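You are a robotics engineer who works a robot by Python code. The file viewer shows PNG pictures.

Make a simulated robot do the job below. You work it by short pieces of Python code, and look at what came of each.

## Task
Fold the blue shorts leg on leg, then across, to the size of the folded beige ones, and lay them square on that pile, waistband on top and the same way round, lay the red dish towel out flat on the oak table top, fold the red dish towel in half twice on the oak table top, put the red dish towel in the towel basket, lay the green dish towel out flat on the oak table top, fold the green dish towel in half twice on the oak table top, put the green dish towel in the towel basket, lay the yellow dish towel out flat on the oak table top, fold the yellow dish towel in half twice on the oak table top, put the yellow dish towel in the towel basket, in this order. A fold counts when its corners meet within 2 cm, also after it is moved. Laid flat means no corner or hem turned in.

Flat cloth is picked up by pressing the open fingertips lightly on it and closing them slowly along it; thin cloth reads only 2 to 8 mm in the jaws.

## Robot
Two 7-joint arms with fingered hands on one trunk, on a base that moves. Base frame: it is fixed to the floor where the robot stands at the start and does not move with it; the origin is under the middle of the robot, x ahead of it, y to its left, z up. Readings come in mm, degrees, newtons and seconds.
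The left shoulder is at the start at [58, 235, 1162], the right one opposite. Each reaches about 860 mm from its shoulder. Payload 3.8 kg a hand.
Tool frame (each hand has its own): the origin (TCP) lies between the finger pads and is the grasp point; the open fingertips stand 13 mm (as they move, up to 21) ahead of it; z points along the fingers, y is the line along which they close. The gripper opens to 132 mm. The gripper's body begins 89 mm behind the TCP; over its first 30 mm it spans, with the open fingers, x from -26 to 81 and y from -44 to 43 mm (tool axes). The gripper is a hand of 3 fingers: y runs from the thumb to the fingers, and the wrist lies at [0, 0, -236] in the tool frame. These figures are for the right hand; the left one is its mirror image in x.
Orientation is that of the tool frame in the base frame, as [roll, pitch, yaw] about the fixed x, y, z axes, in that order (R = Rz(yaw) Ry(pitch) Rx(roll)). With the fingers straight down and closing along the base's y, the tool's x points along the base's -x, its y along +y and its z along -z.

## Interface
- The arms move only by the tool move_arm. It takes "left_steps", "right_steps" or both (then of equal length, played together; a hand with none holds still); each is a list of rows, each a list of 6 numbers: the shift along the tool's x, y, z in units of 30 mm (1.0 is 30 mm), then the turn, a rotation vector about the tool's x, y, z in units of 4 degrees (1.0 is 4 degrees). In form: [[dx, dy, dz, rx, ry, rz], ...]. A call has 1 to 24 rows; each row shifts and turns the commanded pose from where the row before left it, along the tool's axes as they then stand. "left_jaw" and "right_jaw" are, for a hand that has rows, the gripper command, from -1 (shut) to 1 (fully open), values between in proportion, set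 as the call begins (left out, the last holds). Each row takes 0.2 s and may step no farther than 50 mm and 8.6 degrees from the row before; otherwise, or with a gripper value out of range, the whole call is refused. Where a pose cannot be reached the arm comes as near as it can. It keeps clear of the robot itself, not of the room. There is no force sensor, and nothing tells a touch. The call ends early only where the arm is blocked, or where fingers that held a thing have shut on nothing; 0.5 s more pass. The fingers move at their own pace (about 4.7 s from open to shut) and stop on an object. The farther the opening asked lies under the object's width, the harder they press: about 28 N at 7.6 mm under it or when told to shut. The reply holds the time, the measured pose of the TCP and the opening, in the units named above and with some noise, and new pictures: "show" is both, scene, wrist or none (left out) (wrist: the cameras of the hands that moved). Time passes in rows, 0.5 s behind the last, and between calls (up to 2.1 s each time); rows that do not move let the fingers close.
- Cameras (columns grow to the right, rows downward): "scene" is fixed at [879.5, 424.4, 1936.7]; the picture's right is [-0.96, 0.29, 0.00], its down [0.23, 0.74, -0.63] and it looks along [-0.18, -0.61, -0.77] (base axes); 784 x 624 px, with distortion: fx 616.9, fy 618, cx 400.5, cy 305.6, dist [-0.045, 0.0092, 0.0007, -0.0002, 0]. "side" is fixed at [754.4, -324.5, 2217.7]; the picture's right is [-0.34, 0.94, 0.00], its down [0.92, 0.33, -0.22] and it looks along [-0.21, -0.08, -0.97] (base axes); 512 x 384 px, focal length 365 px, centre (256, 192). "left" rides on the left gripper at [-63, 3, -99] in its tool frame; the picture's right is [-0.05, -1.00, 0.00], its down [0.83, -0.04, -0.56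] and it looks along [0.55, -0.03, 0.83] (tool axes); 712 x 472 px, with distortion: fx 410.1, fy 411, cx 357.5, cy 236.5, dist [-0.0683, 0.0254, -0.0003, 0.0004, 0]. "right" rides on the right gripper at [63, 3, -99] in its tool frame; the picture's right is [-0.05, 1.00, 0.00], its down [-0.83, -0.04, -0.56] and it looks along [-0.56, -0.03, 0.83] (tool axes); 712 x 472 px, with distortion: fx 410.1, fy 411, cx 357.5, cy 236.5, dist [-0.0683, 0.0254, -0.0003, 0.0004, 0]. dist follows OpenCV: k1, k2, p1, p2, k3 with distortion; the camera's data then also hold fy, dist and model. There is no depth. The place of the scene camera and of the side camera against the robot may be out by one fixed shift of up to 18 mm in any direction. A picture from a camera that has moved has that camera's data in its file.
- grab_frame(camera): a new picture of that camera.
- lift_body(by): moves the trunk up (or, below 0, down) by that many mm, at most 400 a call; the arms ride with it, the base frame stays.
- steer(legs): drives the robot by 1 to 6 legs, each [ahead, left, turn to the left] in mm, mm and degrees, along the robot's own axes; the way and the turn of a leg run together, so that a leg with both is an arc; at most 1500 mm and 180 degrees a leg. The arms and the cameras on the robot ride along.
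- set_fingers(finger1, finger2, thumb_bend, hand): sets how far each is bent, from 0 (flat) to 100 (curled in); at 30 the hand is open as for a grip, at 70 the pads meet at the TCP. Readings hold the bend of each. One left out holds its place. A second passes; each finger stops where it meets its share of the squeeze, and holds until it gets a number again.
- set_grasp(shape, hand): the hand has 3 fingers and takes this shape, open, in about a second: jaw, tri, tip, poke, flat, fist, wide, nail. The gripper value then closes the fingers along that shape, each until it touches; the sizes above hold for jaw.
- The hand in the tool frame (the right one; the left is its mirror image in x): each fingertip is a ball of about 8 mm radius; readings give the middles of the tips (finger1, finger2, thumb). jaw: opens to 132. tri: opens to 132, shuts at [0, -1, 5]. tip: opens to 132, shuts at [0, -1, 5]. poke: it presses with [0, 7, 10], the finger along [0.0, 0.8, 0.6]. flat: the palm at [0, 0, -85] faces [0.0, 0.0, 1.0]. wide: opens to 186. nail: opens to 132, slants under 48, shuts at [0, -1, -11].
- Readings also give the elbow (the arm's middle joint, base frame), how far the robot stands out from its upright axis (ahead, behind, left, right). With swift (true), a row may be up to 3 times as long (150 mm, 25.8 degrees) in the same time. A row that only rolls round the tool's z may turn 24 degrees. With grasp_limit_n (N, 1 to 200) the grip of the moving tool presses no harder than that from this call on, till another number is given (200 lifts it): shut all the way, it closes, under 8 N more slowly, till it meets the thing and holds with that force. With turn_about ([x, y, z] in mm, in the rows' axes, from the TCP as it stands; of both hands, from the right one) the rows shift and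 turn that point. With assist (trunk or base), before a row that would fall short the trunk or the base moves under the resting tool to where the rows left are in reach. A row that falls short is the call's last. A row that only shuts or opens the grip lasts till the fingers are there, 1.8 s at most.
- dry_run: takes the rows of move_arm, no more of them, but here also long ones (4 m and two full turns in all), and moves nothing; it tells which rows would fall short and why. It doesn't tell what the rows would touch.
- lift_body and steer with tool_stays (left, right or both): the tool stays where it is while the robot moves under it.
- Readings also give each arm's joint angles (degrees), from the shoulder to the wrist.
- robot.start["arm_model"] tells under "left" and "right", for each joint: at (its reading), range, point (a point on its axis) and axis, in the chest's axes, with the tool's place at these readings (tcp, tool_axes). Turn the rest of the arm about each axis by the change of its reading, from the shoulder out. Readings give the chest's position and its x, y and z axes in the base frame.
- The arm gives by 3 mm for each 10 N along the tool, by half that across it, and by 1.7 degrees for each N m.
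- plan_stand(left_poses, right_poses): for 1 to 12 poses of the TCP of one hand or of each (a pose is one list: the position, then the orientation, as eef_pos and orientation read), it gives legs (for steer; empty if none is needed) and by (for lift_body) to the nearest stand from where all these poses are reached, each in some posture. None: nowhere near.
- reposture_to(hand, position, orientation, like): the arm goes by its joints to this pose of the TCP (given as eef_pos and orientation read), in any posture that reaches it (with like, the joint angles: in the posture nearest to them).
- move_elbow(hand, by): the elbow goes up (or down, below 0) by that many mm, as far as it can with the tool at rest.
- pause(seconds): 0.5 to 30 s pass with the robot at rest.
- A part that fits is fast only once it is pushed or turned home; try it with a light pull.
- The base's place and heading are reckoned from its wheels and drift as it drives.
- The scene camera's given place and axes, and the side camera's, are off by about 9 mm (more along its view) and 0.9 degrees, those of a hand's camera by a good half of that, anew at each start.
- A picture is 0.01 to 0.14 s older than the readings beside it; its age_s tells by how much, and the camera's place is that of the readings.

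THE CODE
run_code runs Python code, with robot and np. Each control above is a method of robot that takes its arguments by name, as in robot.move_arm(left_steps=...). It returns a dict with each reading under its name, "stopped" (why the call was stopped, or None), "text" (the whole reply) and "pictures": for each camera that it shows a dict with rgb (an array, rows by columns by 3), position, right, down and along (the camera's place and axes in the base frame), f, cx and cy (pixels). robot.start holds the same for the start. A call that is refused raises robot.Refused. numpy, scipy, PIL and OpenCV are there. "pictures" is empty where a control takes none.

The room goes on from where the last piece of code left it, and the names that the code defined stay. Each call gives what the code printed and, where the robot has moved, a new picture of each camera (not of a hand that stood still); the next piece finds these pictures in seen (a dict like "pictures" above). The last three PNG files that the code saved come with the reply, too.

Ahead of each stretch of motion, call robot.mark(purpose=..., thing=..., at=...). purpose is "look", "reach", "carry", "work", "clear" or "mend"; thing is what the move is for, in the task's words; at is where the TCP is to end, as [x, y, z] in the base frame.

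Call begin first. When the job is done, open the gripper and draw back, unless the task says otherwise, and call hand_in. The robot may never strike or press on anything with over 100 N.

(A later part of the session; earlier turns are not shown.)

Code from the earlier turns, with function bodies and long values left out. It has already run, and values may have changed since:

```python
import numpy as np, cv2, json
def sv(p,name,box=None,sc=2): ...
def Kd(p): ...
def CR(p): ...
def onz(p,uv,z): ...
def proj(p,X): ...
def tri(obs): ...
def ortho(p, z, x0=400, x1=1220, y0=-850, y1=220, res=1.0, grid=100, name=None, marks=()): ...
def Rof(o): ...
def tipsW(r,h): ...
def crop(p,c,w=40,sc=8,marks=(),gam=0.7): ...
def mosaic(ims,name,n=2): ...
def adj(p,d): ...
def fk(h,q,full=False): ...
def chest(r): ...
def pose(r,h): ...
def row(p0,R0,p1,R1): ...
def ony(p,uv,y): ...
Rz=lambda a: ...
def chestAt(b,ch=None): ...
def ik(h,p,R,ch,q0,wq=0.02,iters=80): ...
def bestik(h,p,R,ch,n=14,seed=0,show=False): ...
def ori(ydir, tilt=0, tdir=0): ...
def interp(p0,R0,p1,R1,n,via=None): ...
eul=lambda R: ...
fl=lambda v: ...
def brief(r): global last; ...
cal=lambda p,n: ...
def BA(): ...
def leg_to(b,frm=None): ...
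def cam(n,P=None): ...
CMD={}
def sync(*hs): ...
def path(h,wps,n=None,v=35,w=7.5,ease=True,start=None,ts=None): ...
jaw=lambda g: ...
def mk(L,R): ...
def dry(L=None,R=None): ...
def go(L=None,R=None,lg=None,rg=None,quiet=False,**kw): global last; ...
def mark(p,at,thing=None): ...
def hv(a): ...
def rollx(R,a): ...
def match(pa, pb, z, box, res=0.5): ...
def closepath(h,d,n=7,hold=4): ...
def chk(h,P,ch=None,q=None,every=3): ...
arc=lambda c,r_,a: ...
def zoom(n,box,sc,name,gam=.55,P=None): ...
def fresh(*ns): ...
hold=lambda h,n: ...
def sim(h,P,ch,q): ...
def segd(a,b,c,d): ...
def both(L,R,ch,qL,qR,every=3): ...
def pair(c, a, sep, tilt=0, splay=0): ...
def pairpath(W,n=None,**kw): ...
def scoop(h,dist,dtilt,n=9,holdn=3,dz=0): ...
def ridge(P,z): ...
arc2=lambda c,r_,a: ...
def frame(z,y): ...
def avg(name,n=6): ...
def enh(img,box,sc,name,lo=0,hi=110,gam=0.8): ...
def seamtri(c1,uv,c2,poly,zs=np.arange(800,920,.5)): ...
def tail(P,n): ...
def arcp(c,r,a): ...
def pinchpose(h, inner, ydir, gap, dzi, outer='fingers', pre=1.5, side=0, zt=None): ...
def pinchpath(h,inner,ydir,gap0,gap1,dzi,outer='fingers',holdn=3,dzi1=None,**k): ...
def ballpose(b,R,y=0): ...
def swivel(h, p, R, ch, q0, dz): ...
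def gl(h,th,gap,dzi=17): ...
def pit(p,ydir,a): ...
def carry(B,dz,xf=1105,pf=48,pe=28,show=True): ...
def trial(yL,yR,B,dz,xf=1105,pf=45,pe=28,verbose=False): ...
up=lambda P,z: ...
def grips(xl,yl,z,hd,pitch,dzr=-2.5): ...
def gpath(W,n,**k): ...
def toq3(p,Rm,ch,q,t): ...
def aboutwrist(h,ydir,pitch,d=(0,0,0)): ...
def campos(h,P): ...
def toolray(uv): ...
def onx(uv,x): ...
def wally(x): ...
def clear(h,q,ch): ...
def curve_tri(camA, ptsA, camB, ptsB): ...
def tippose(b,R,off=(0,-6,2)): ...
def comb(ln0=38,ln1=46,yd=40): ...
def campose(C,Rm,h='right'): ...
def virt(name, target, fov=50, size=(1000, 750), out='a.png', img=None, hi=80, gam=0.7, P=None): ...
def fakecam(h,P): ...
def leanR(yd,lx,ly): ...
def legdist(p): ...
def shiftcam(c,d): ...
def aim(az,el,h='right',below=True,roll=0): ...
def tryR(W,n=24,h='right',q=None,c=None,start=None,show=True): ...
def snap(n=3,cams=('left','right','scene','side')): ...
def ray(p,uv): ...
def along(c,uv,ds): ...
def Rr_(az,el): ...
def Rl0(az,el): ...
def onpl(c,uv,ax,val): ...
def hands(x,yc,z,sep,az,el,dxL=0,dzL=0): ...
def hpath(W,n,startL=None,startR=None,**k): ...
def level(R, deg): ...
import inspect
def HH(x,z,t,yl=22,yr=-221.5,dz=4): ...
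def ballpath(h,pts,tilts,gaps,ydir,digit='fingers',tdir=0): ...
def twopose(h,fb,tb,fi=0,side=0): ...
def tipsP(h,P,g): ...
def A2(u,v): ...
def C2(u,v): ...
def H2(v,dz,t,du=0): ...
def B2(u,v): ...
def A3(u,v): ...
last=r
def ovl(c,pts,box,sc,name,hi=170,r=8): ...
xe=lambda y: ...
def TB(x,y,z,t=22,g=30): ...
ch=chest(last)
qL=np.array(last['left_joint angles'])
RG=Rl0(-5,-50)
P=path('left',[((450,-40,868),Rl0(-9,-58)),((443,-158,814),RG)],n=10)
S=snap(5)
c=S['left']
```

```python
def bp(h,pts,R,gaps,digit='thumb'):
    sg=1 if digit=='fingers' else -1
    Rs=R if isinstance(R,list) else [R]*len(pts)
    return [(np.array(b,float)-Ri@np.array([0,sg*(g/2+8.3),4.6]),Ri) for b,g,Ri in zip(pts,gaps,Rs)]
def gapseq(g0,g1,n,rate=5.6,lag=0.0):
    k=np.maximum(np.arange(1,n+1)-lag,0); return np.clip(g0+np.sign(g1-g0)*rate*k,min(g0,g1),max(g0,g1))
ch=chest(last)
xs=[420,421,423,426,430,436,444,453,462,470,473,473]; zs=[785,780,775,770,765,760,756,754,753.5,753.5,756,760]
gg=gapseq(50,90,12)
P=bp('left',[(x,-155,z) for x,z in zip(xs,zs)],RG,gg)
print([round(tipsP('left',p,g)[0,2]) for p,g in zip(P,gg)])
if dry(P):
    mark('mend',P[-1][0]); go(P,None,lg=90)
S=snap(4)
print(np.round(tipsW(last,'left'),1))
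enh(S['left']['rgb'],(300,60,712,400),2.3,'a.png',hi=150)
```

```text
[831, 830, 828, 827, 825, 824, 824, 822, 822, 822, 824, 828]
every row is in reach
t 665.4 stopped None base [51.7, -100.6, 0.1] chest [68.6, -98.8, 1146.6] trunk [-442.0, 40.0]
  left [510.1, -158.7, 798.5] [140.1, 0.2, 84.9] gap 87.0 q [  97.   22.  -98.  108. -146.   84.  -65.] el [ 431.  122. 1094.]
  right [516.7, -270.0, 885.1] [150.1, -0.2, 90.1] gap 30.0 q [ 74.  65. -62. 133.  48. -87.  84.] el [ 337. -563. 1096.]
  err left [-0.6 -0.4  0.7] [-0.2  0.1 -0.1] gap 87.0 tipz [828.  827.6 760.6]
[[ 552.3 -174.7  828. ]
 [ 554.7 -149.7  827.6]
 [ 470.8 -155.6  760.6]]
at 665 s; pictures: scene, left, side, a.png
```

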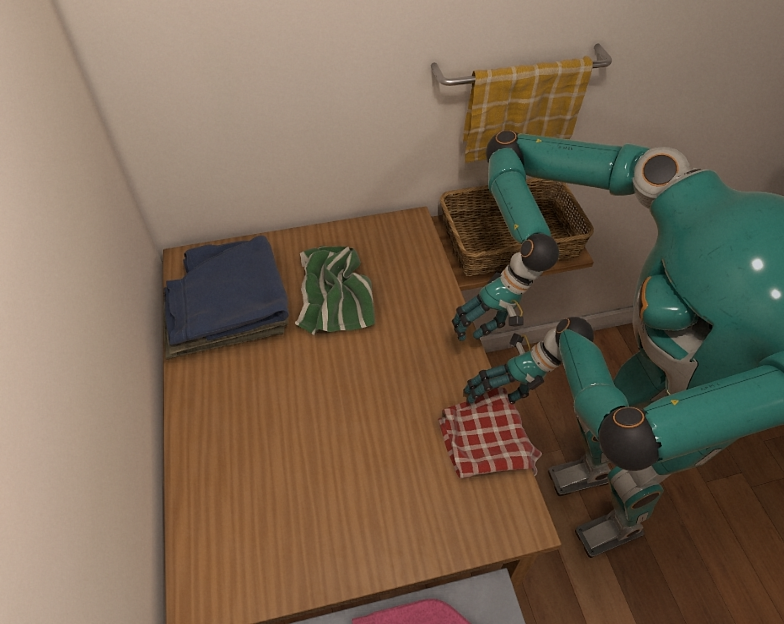

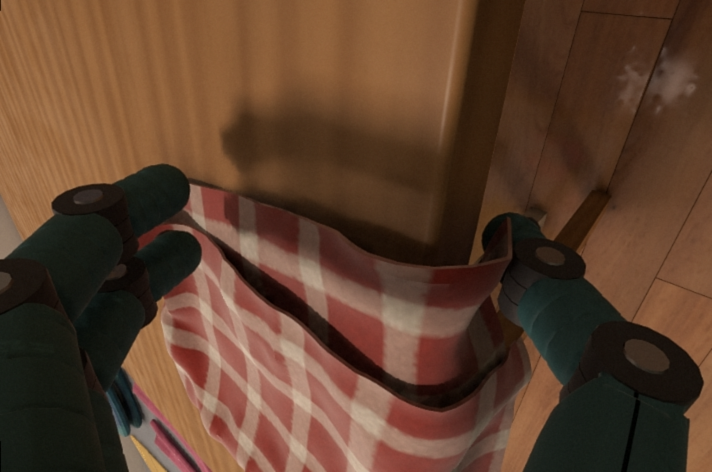

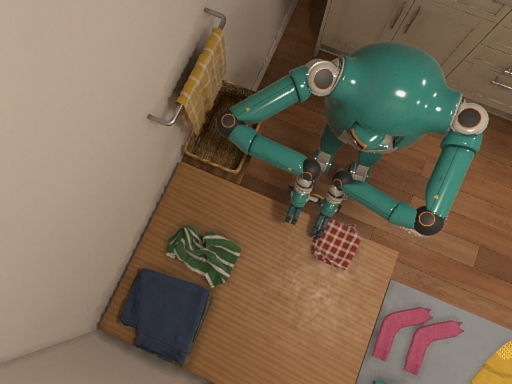

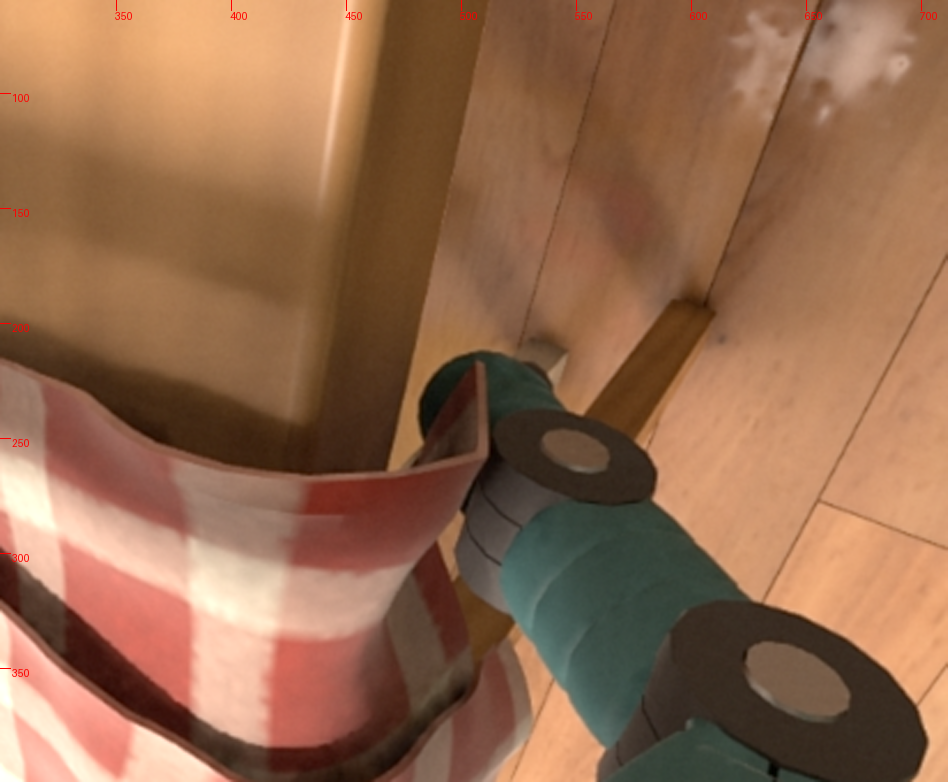

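```python
c=S['left']
for uv in [(508,217),(511,256),(478,262),(430,266),(385,260),(478,308),(497,345)]:
    print(uv,[np.round(onpl(c,uv,1,y),1) for y in (-172,-167,-162,-155)])
print(c['position'])
enh(S['left']['rgb'],(420,190,600,400),4.6,'a.png',hi=130)
enh(S['scene']['rgb'],(480,370,550,430),13,'b.png',hi=150)
```

```text
(508, 217) [array([ 468.5, -172. ,  778. ]), array([ 471.6, -167. ,  768.2]), array([ 474.6, -162. ,  758.3]), array([ 478.9, -155. ,  744.5])]
(511, 256) [array([ 460.8, -172. ,  795.5]), array([ 463.1, -167. ,  787.4]), array([ 465.4, -162. ,  779.3]), array([ 468.5, -155. ,  768. ])]
(478, 262) [array([ 465.5, -172. ,  802.2]), array([ 468.2, -167. ,  794.8]), array([ 471. , -162. ,  787.4]), array([ 474.8, -155. ,  777.1])]
(430, 266) [array([ 472.7, -172. ,  809.9]), array([ 476.2, -167. ,  803.3]), array([ 479.7, -162. ,  796.7]), array([ 484.6, -155. ,  787.5])]
(385, 260) [array([ 481.5, -172. ,  813.9]), array([ 485.9, -167. ,  807.8]), array([ 490.3, -162. ,  801.6]), array([ 496.4, -155. ,  793. ])]
(478, 308) [array([ 458.8, -172. ,  816.1]), array([ 460.9, -167. ,  810.2]), array([ 463. , -162. ,  804.2]), array([ 465.9, -155. ,  795.9])]
(497, 345) [array([ 452.3, -172. ,  822.8]), array([ 453.7, -167. ,  817.5]), array([ 455.1, -162. ,  812.2]), array([ 457. , -155. ,  804.9])]
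[ 438.6 -220.8  874.2]
at 665 s; pictures: a.png, b.png
```

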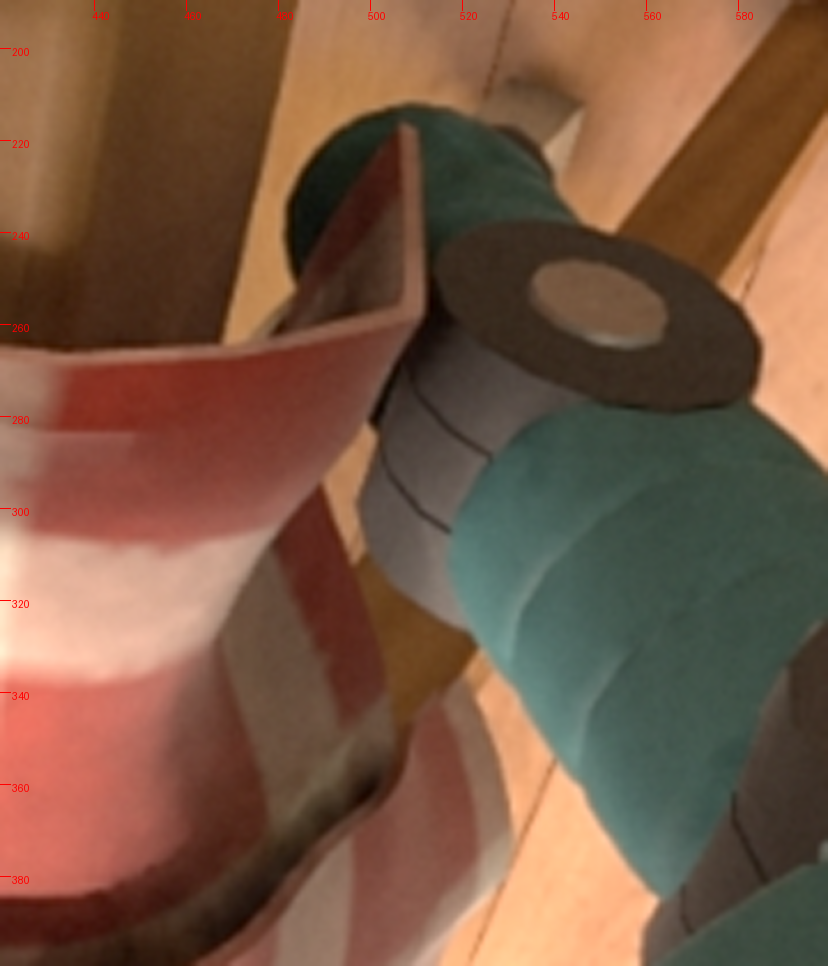

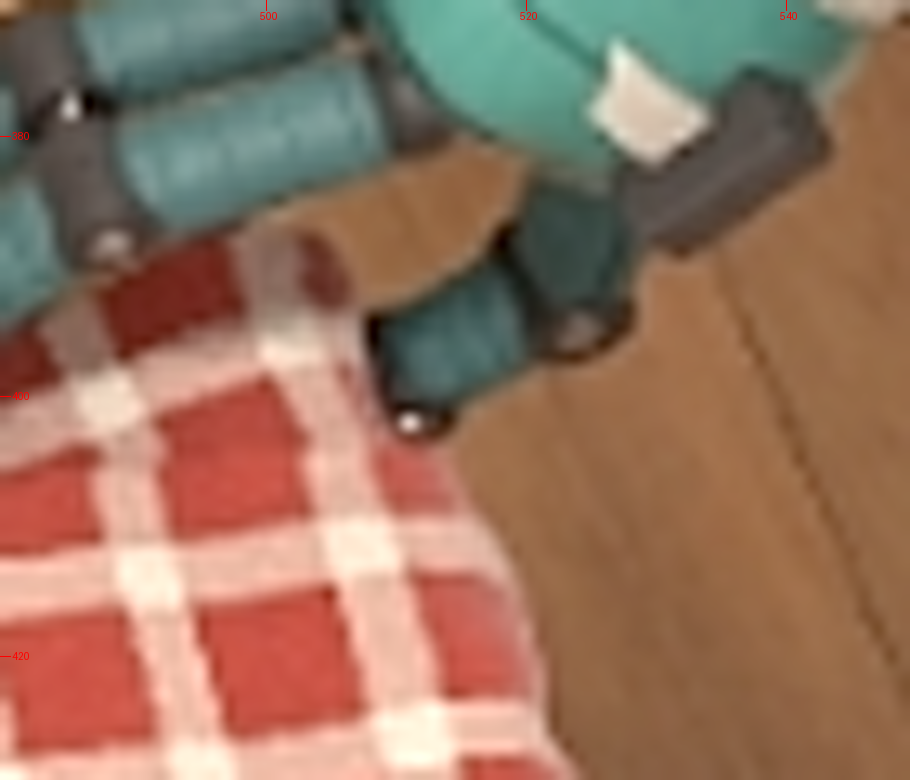

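```python
pts=[(472,756),(477,754.5),(482,755),(482,761),(477,763),(471,765),(465,769),(460,776),(456,785),(452,793),(450,797),(450,797)]
gg=gapseq(90,24,12,lag=0.3)
P=bp('left',[(x,-155,z) for x,z in pts],RG,gg)
print([round(tipsP('left',p,g)[0,2]) for p,g in zip(P,gg)])
# the closing would bring the fingers onto the table early, so close only in the second part
P1=bp('left',[(x,-155,z) for x,z in pts[:5]],RG,[88.5]*5)
gg=gapseq(88.5,40,9,lag=0.3)
pts2=[(472,765),(467,768),(462,773),(458,780),(455,787),(452,793),(450,797),(450,798),(450,798)]
P2=bp('left',[(x,-155,z) for x,z in pts2],RG,gg)
print([round(tipsP('left',p,g)[0,2]) for p,g in zip(P2,gg)])
mark('mend',P2[-1][0]); go(P1,None,quiet=True)
S1=snap(2); enh(S1['left']['rgb'],(400,170,620,400),4,'b.png',hi=130)
go(P2,None,lg=40)
S=snap(4)
print(np.round(tipsW(last,'left'),1))
enh(S['left']['rgb'],(250,130,560,400),3,'a.png',hi=150)
```

```text
[821, 816, 813, 816, 814, 812, 813, 816, 822, 826, 826, 823]
[830, 829, 830, 834, 837, 840, 840, 837, 834]
  err left [-1.  -0.4  1.2] [-0.2  0.1 -0. ] gap 89.3 tipz [831.  830.6 763.6]
t 668.8 stopped None base [51.7, -100.6, 0.1] chest [68.6, -98.9, 1146.6] trunk [-442.0, 40.0]
  left [468.2, -157.5, 820.3] [140.1, 0.2, 84.9] gap 39.4 q [  98.   20.  -97.  116. -144.   91.  -60.] el [ 431.  115. 1101.]
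  right [516.7, -270.1, 885.1] [150.1, -0.2, 90.1] gap 30.0 q [ 74.  65. -62. 133.  48. -87.  84.] el [ 337. -563. 1096.]
  err left [-0.5 -0.9  0.6] [-0.2  0.1 -0.1] gap 39.4 tipz [834.1 834.5 799.2]
[[ 492.  -170.9  834.1]
 [ 493.6 -148.   834.5]
 [ 449.  -155.4  799.2]]
at 669 s; pictures: scene, left, side, b.png, a.png
```

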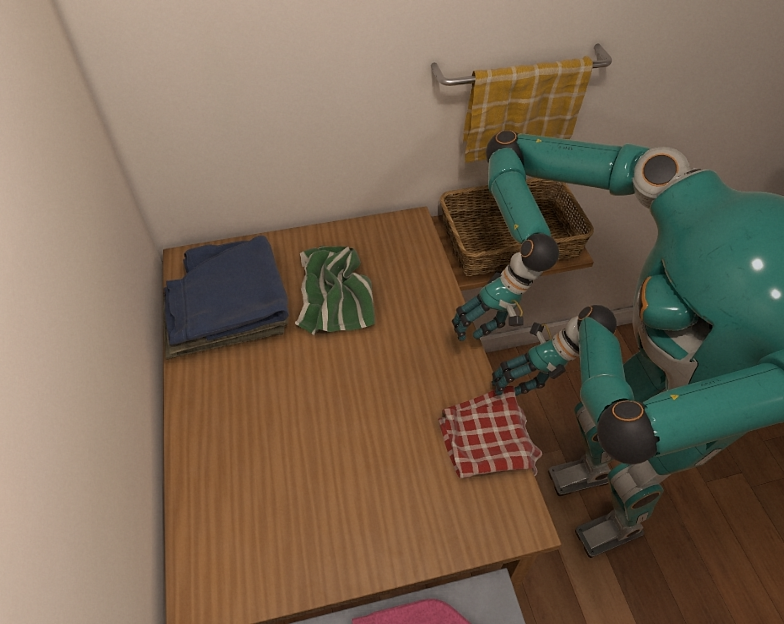

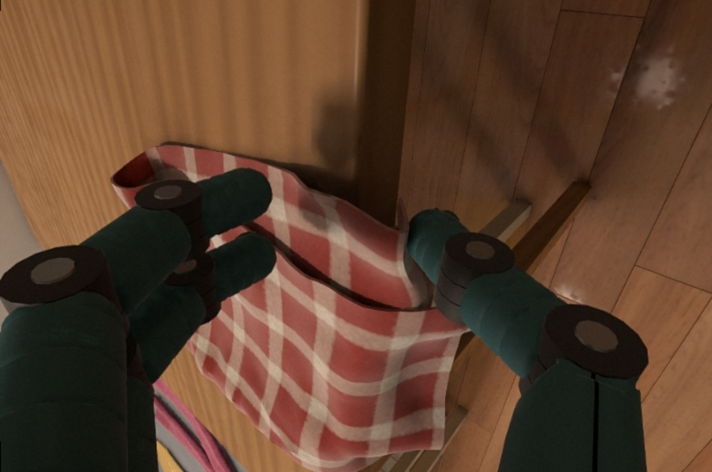

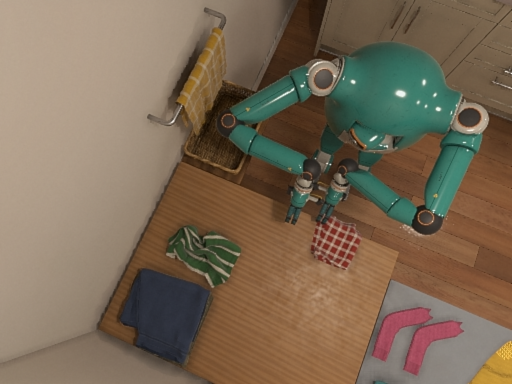

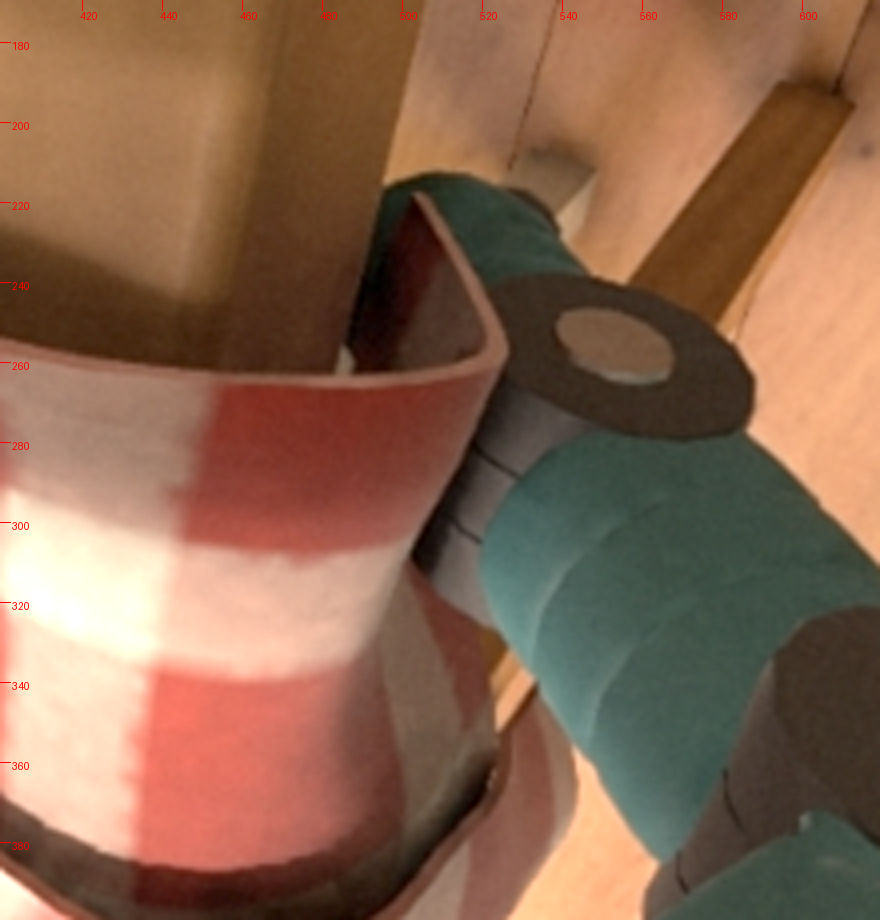

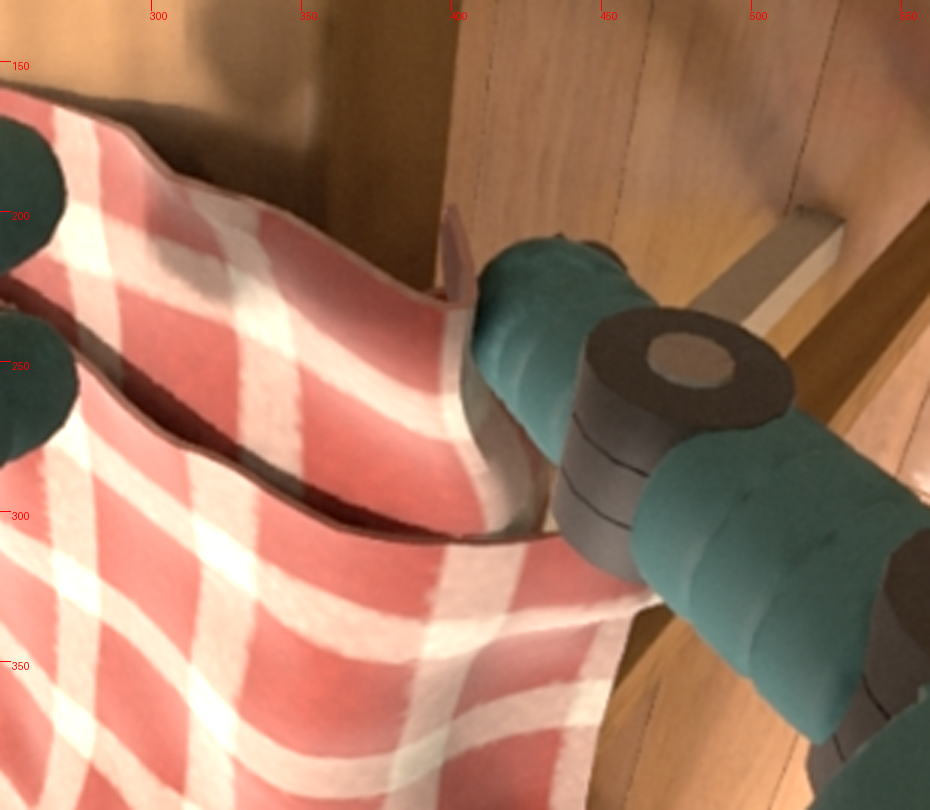

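```python
c=S['left']
for uv in [(293,173),(307,187),(336,195),(370,216),(396,231),(404,229),(400,199)]:
    print(uv,[np.round(onpl(c,uv,1,y),1) for y in (-170,-167,-164)])
enh(S['left']['rgb'],(340,170,480,330),6,'a.png',hi=140)
enh(S['scene']['rgb'],(480,370,550,430),13,'b.png',hi=150)
```

```text
(293, 173) [array([ 494.9, -170. ,  811.9]), array([ 500.8, -167. ,  806.8]), array([ 506.7, -164. ,  801.7])]
(307, 187) [array([ 482.8, -170. ,  817.2]), array([ 488. , -167. ,  812.4]), array([ 493.2, -164. ,  807.6])]
(336, 195) [array([ 471.8, -170. ,  816. ]), array([ 476.4, -167. ,  811.2]), array([ 480.9, -164. ,  806.4])]
(370, 216) [array([ 455.9, -170. ,  820.3]), array([ 459.4, -167. ,  815.8]), array([ 463. , -164. ,  811.2])]
(396, 231) [array([ 445.9, -170. ,  822.7]), array([ 448.9, -167. ,  818.2]), array([ 451.9, -164. ,  813.8])]
(404, 229) [array([ 444.9, -170. ,  820.6]), array([ 447.9, -167. ,  816. ]), array([ 450.8, -164. ,  811.5])]
(400, 199) [array([ 455.7, -170. ,  806.8]), array([ 459.2, -167. ,  801.4]), array([ 462.8, -164. ,  796. ])]
at 669 s; pictures: a.png, b.png
```

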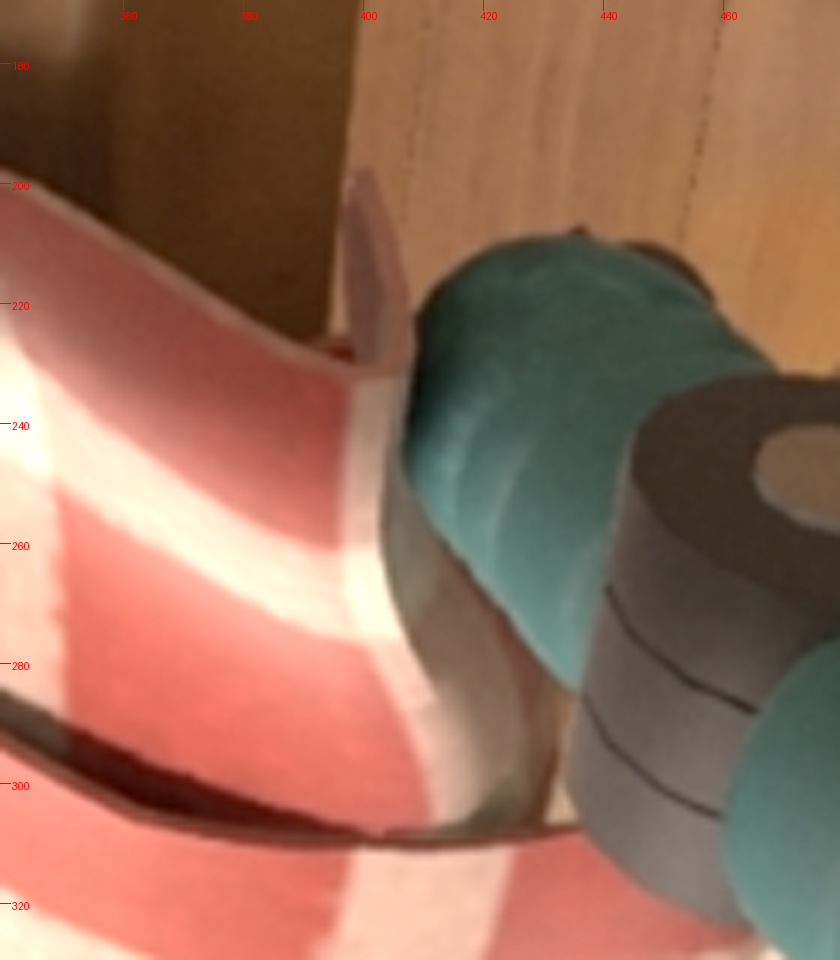

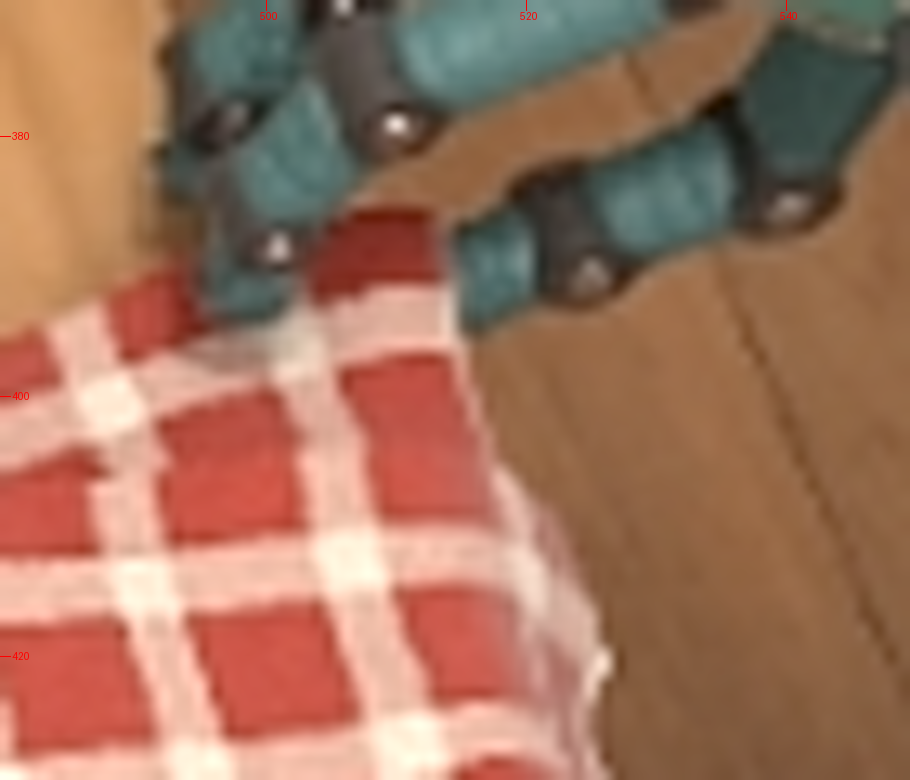

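```python
pts=[(447,793),(445,785),(444,777)]
gg=gapseq(40,56,3,lag=0)
P=bp('left',[(x,-155,z) for x,z in pts],RG,gg)
mark('mend',P[-1][0]); go(P,None,lg=56)
S=snap(4); c=S['left']
print(np.round(tipsW(last,'left'),1))
enh(S['left']['rgb'],(280,130,500,340),4.4,'a.png',hi=140)
enh(S['scene']['rgb'],(480,370,550,430),13,'b.png',hi=150)
```

```text
t 669.7 stopped None base [51.7, -100.6, 0.1] chest [68.7, -98.8, 1146.6] trunk [-442.0, 40.0]
  left [468.2, -157.1, 804.2] [140.1, 0.2, 85.0] gap 55.0 q [  97.   20.  -98.  114. -146.   90.  -60.] el [ 429.  113. 1091.]
  right [516.7, -270.0, 885.1] [150.1, -0.2, 90.1] gap 30.0 q [ 74.  65. -62. 133.  48. -87.  84.] el [ 337. -563. 1096.]
  err left [-0.6  0.1  0.3] [-0.2  0.1 -0. ] gap 55.0 tipz [823.  822.7 777.4]
[[ 497.1 -172.3  823. ]
 [ 499.6 -148.   822.7]
 [ 442.6 -155.5  777.4]]
at 670 s; pictures: scene, left, side, a.png, b.png
```

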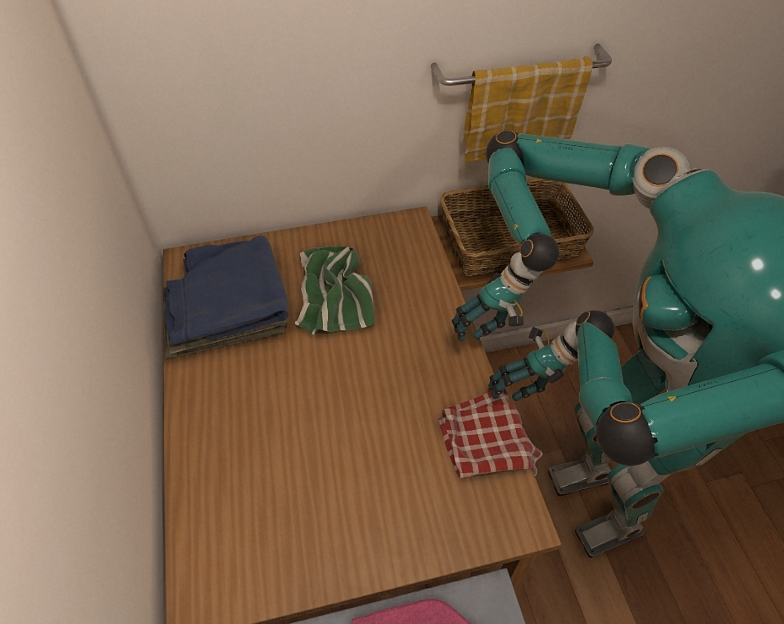

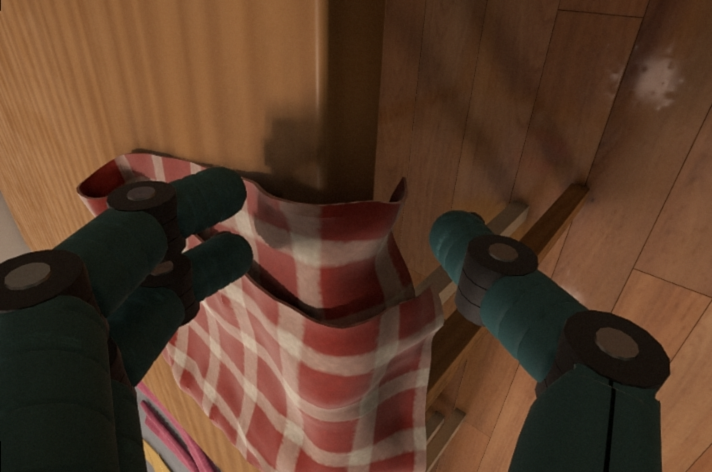

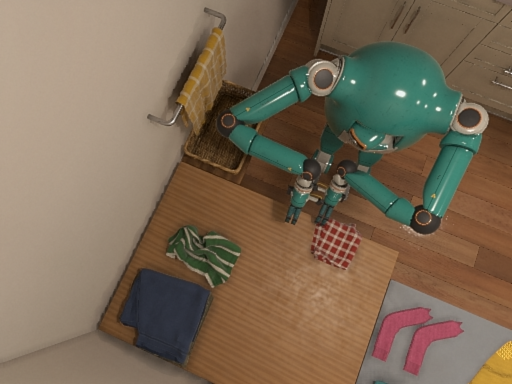

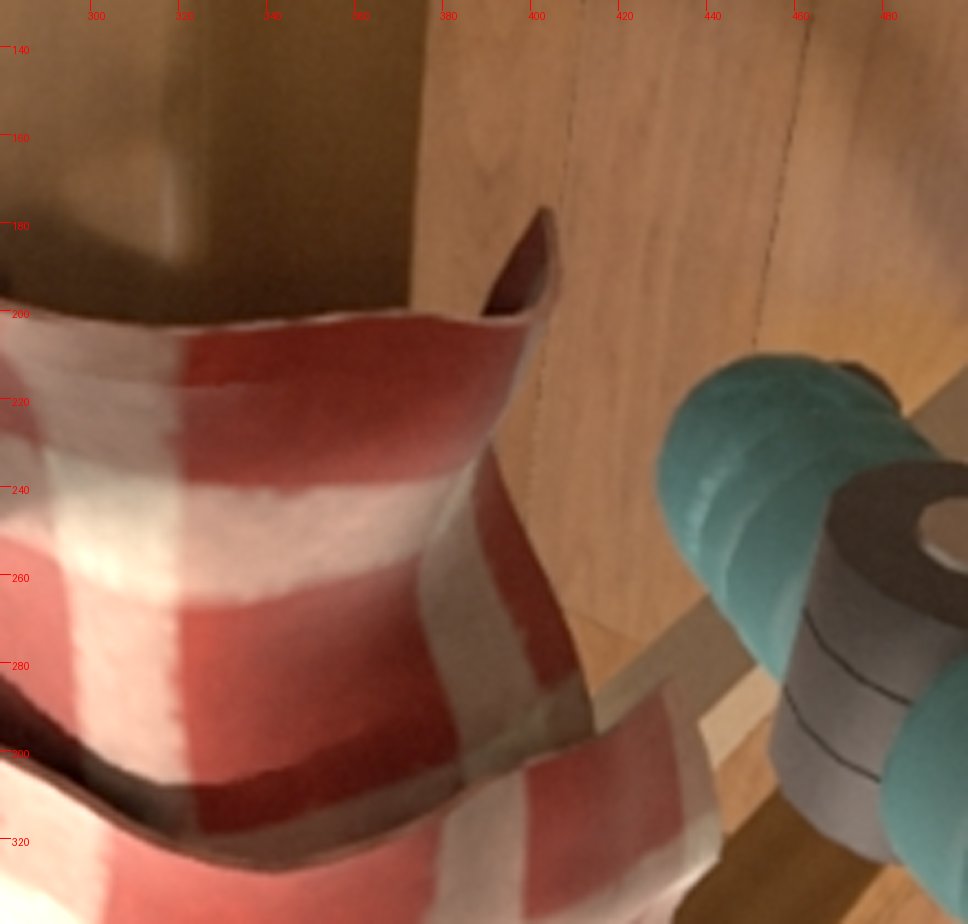

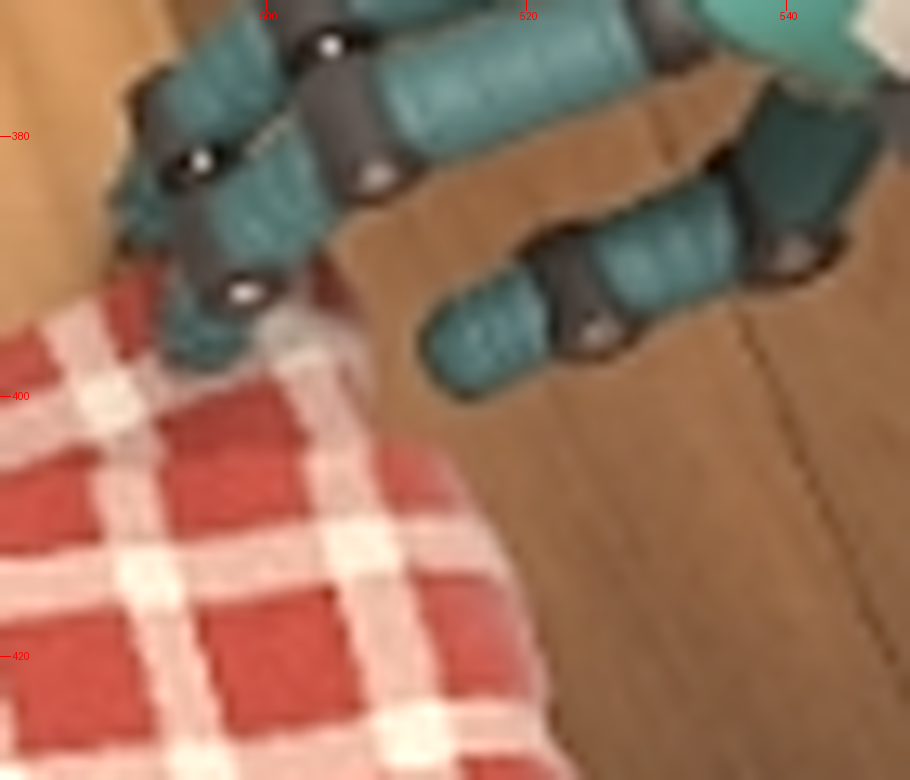

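```python
ch=chest(last); qL=np.array(last['left_joint angles']); qR=np.array(last['right_joint angles'])
def Rt(az,el): return aim(az,el,'right',below=False,roll=-90)   # right hand, thumb below
print(np.round(Rt(0,-60),2),np.round(ori(0,30,0),2))
for az,el in [(10,-10),(20,-10),(30,-10),(20,0),(30,-20),(45,-5)]:
    P=path('right',[((450,-280,860),Rt(az/2,(el-60)/2)),((440,-230,800),Rt(az,el)),((465,-160,785),Rt(az,el))],n=16)
    s=sim('right',P,ch,qR); print(az,el,round(max(a[0] for a in s),1),np.round(s[-1][1]),np.round(s[-1][2]),np.round(s[-1][3]),np.array([clear('right',a[1],ch) for a in s]).min(0)); dry(None,P)
```

```text
[[ 0.   0.9  0.5]
 [ 1.  -0.   0. ]
 [ 0.   0.5 -0.9]] [[ 0.   0.9  0.5]
 [ 1.   0.   0. ]
 [ 0.   0.5 -0.9]]
10 -10 33.6 [-19. -19. -19. 116.  31.  -9. -56.] [ -58. -224.  877.] [ 236. -201.  826.] [115 145 426]
right hand would fall short: row 3, 4, 5, 6, 7, 8, 9, 10, 11, 12 (row 3: joint 4 at its end (1 is at the shoulder); short by 6.0 mm and 2.0 degrees; another posture of the arm reaches the last pose; with assist the robot looks for a place from which the rows are in reach)
20 -10 36.5 [-15. -13. -15. 118.  45. -19. -63.] [ -50. -262.  859.] [ 246. -240.  826.] [111 141 401]
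right hand would fall short: row 3, 4, 5, 6, 7, 8, 9, 10, 11, 12 (row 3: joint 4 at its end (1 is at the shoulder); short by 6.0 mm and 2.0 degrees; another posture of the arm reaches the last pose; with assist the robot looks for a place from which the rows are in reach)
30 -10 35.6 [ -9.   3. -17. 118.  46. -21. -50.] [ -26. -352.  838.] [ 263. -277.  826.] [107 138 374]
right hand would fall short: row 3, 4, 5, 6, 7, 8, 9, 10, 11 (row 3: joint 4 at its end (1 is at the shoulder); short by 6.0 mm and 2.0 degrees; another posture of the arm reaches the last pose; with assist the robot looks for a place from which the rows are in reach)
20 0 35.0 [ -4.  14. -32. 111.  74.  14. -73.] [  -2. -405.  836.] [ 243. -241.  785.] [112 141 398]
right hand would fall short: row 3, 4, 5, 6, 7, 8, 9, 10, 11, 12 (row 3: joint 4 at its end (1 is at the shoulder); short by 6.0 mm and 2.0 degrees; another posture of the arm reaches the last pose; with assist the robot looks for a place from which the rows are in reach)
30 -20 35.0 [ -8.  -4. -14. 125.  28. -39. -39.] [ -23. -310.  838.] [ 273. -271.  866.] [106 139 380]
right hand would fall short: row 3, 4, 5, 6, 7, 8, 9 (row 3: joint 4 at its end (1 is at the shoulder); short by 6.0 mm and 2.0 degrees; another posture of the arm reaches the last pose; with assist the robot looks for a place from which the rows are in reach)
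45 -5 30.0 [  1.  23. -22. 112.  94. -18. -81.] [  33. -458.  844.] [ 298. -327.  805.] [102 134 328]
right hand would fall short: row 3, 4, 5, 6, 7, 8 (row 3: joint 4 at its end (1 is at the shoulder); short by 5.0 mm and 2.0 degrees; another posture of the arm reaches the last pose; with assist the robot looks for a place from which the rows are in reach)
at 670 s; pictures: scene, side
```

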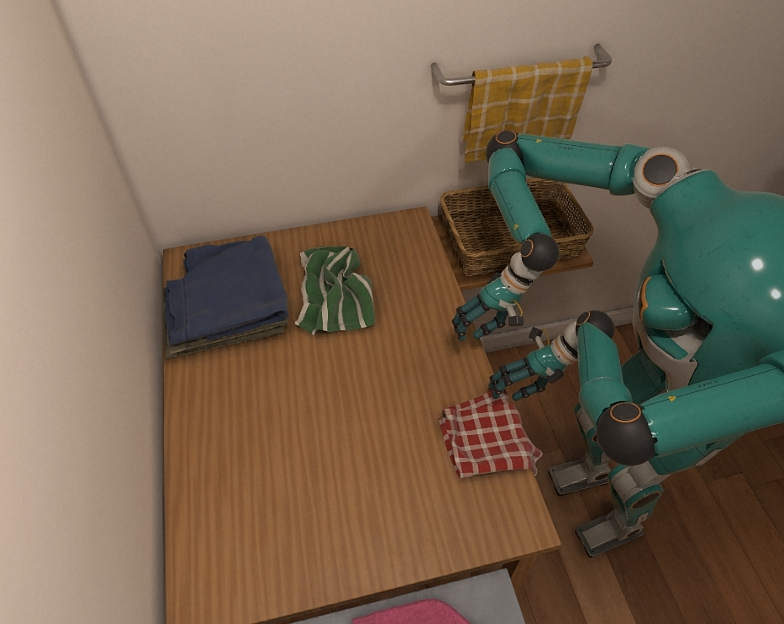

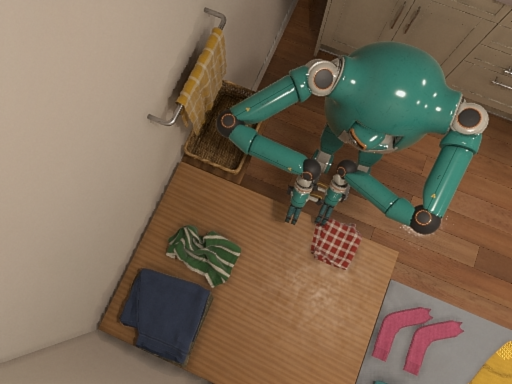

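```python
ch=chest(last); qL=np.array(last['left_joint angles']); qR=np.array(last['right_joint angles'])
```

```text
at 670 s; pictures: none, as the robot has not moved
```

```python
for bx,by in [(-60,-100),(-100,-100),(-140,-100)]:
    d=np.array([bx-51.7,by+100.6,0]); c2=(ch[0]+d,ch[1])
    sL=(CMD['left'][0]+d,CMD['left'][1]); sR=(CMD['right'][0]+d,CMD['right'][1])
    for az,el in [(-10,-20),(0,-20),(-10,-12)]:
        P=path('left',[((420,-157,795),Rl0(az/2,-38)),((470,-157,775),Rl0(az,el))],n=12,start=sL)
        s=sim('left',P,c2,qL); print(bx,'L',az,el,round(max(a[0] for a in s),1),np.round(s[-1][1]),np.round(s[-1][2]),np.round(s[-1][3]))
    for az,el in [(10,-20),(10,-12)]:
        P=path('right',[((440,-230,850),Rt(az/2,-45)),((470,-140,775),Rt(az,el))],n=12,start=sR)
        s=sim('right',P,c2,qR); print(bx,'R',az,el,round(max(a[0] for a in s),1),np.round(s[-1][1]),np.round(s[-1][2]),np.round(s[-1][3]),np.array([clear('right',a[1],c2) for a in s]).min(0),clear('right',qR,c2))
```

```text
-60 L -10 -20 0.2 [ 109.    2. -135.   93. -163.   82.  -27.] [ 299.   15. 1119.] [ 251. -119.  856.]
-60 L 0 -20 0.1 [ 100.    5. -122.   88. -163.   90.  -39.] [ 299.   38. 1077.] [ 248. -157.  856.]
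-60 L -10 -12 0.1 [ 108.   -4. -142.   89. -163.   89.  -21.] [ 284.  -10. 1101.] [ 242. -117.  824.]
-60 R 10 -20 0.1 [ 59.  37. -82. 107. -27. -74.  98.] [ 217. -462.  944.] [ 251. -179.  856.] [121 157 459] (115, 154, 456)
-60 R 10 -12 0.2 [ 56.  35. -84. 103. -39. -74. 104.] [ 206. -458.  930.] [ 242. -180.  824.] [122 158 460] (115, 154, 456)
-100 L -10 -20 0.2 [ 110.    3. -137.   87. -164.   75.  -27.] [ 261.   18. 1122.] [ 251. -119.  856.]
-100 L 0 -20 0.2 [ 100.    6. -122.   81. -163.   83.  -41.] [ 261.   42. 1079.] [ 248. -157.  856.]
-100 L -10 -12 0.1 [ 108.   -3. -144.   82. -164.   81.  -20.] [ 246.   -7. 1102.] [ 242. -117.  824.]
-100 R 10 -20 0.2 [ 60.  36. -78. 100. -25. -67.  97.] [ 183. -455.  946.] [ 251. -179.  856.] [119 155 456] (114, 152, 454)
-100 R 10 -12 0.2 [ 57.  34. -79.  96. -38. -67. 103.] [ 171. -450.  931.] [ 242. -180.  824.] [120 156 457] (114, 152, 454)
-140 L -10 -20 0.2 [ 109.    3. -139.   79. -164.   67.  -28.] [ 221.   20. 1119.] [ 251. -119.  856.]
-140 L 0 -20 0.2 [ 100.    6. -122.   73. -163.   76.  -44.] [ 221.   44. 1076.] [ 248. -157.  856.]
-140 L -10 -12 0.2 [ 108.   -3. -146.   75. -164.   74.  -20.] [ 207.   -5. 1099.] [ 242. -117.  824.]
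-140 R 10 -20 0.2 [ 61.  34. -74.  93. -23. -61.  95.] [ 149. -445.  947.] [ 251. -179.  856.] [116 153 453] (113, 150, 452)
-140 R 10 -12 0.2 [ 58.  32. -75.  89. -37. -60. 103.] [ 137. -439.  931.] [ 242. -180.  824.] [118 154 454] (113, 150, 452)
at 670 s; pictures: none, as the robot has not moved
```

```python
mark('mend',(346,-157,804))
r=robot.steer(legs=[leg_to((-62,-100,0))]); last=r; sync(); brief(r)
ch=chest(last); qL=np.array(last['left_joint angles']); qR=np.array(last['right_joint angles'])
RG=Rl0(-4,-20)
Pq=bp('left',[(432,-154,748)],RG,[68])[0]
L=path('left',[((400,-157,798),Rl0(-4,-36)),Pq],n=9)
s=sim('left',L,ch,qL);print(max(a[0] for a in s),np.round(s[-1][1]))
print(dry(L))
S=snap(3)
ovl(S['scene'],tipsW(last,'left'),(530,340,600,395),12,'a.png')
```

```text
t 671.6 stopped None base [-59.4, -99.8, -0.1] chest [-44.9, -97.4, 1146.8] trunk [-442.0, 39.0]
  left [354.5, -156.9, 804.6] [140.1, 0.2, 84.9] gap 55.4 q [  97.   20.  -98.  114. -146.   90.  -60.] el [ 317.  114. 1091.]
  right [403.4, -269.2, 886.0] [149.9, 0.0, 90.1] gap 30.0 q [ 74.  65. -62. 133.  48. -87.  84.] el [ 224. -562. 1096.]
0.19918255943277569 [ 104.    6. -125.   97. -163.   93.  -36.]
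every row is in reach
True
at 672 s; pictures: scene, right, left, side, a.png
```

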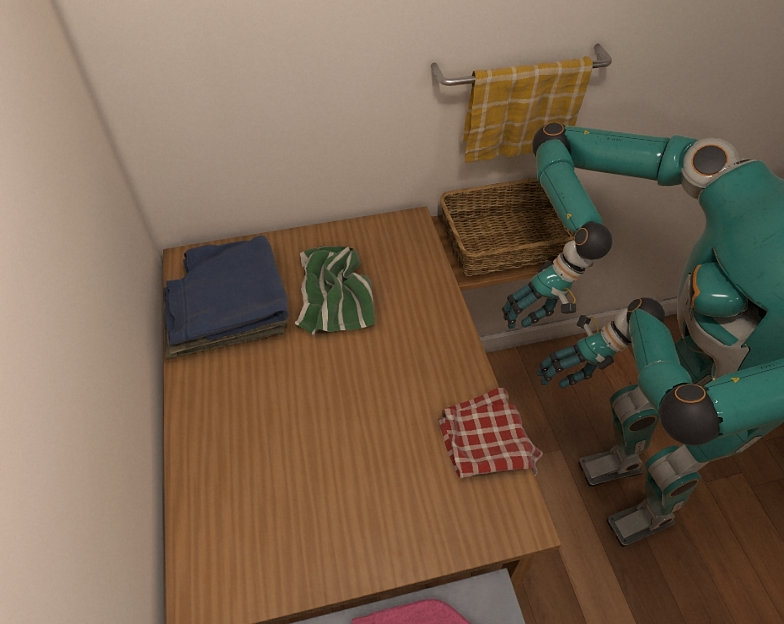

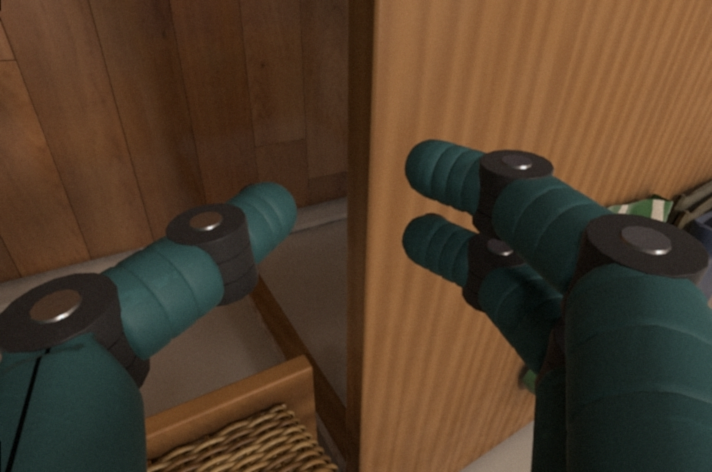

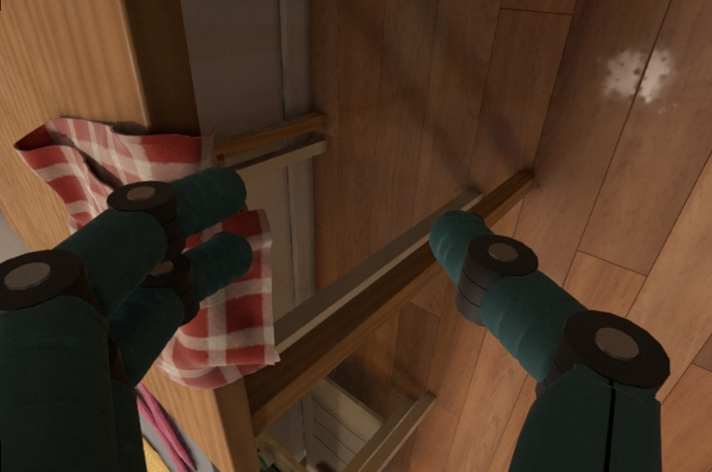

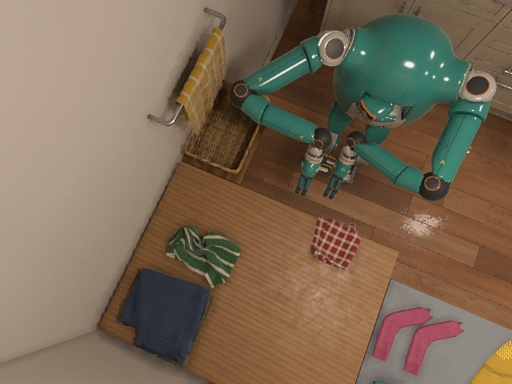

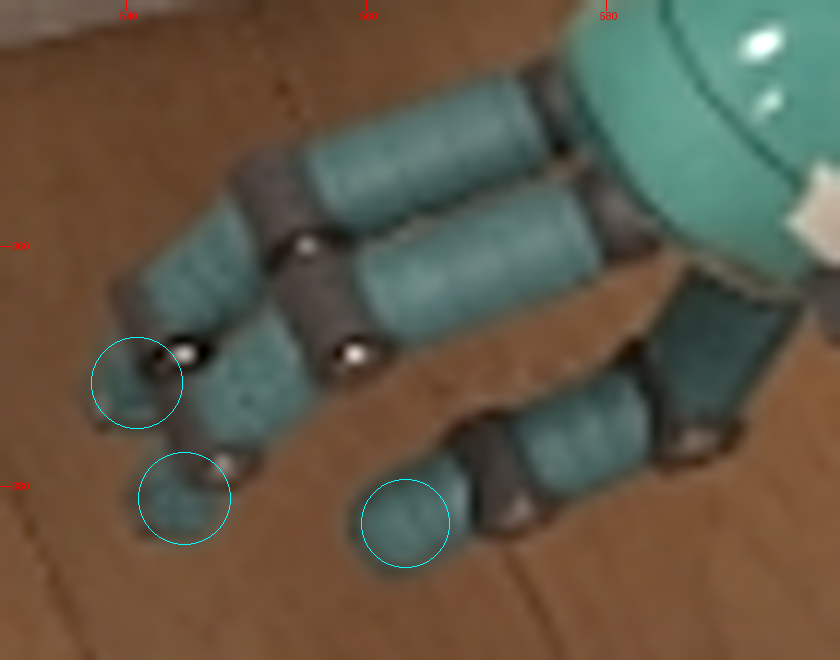

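```python
mark('mend',L[-1][0]); go(L,None,lg=68)
S2=snap(4); c=S2['left']
print(np.round(tipsW(last,'left'),1))
enh(c['rgb'],(230,60,560,360),3,'a.png',hi=130)
```

```text
t 674.4 stopped None base [-59.7, -99.8, -0.1] chest [-44.4, -97.2, 1146.7] trunk [-442.0, 39.0]
  left [442.9, -154.1, 788.3] [110.0, 0.1, 85.9] gap 67.5 q [ 103.    6. -124.   97. -164.   93.  -36.] el [ 302.   40. 1095.]
  right [403.7, -269.1, 885.6] [150.0, 0.0, 90.1] gap 30.0 q [ 74.  65. -62. 133.  48. -87.  84.] el [ 223. -562. 1096.]
  err left [ 0.8  0.6 -1. ] [-0.1  0.  -0.1] gap 67.5 tipz [825.9 826.  746.3]
[[ 460.2 -167.8  825.9]
 [ 461.9 -143.2  826. ]
 [ 432.7 -153.6  746.3]]
at 674 s; pictures: scene, left, side, a.png
```

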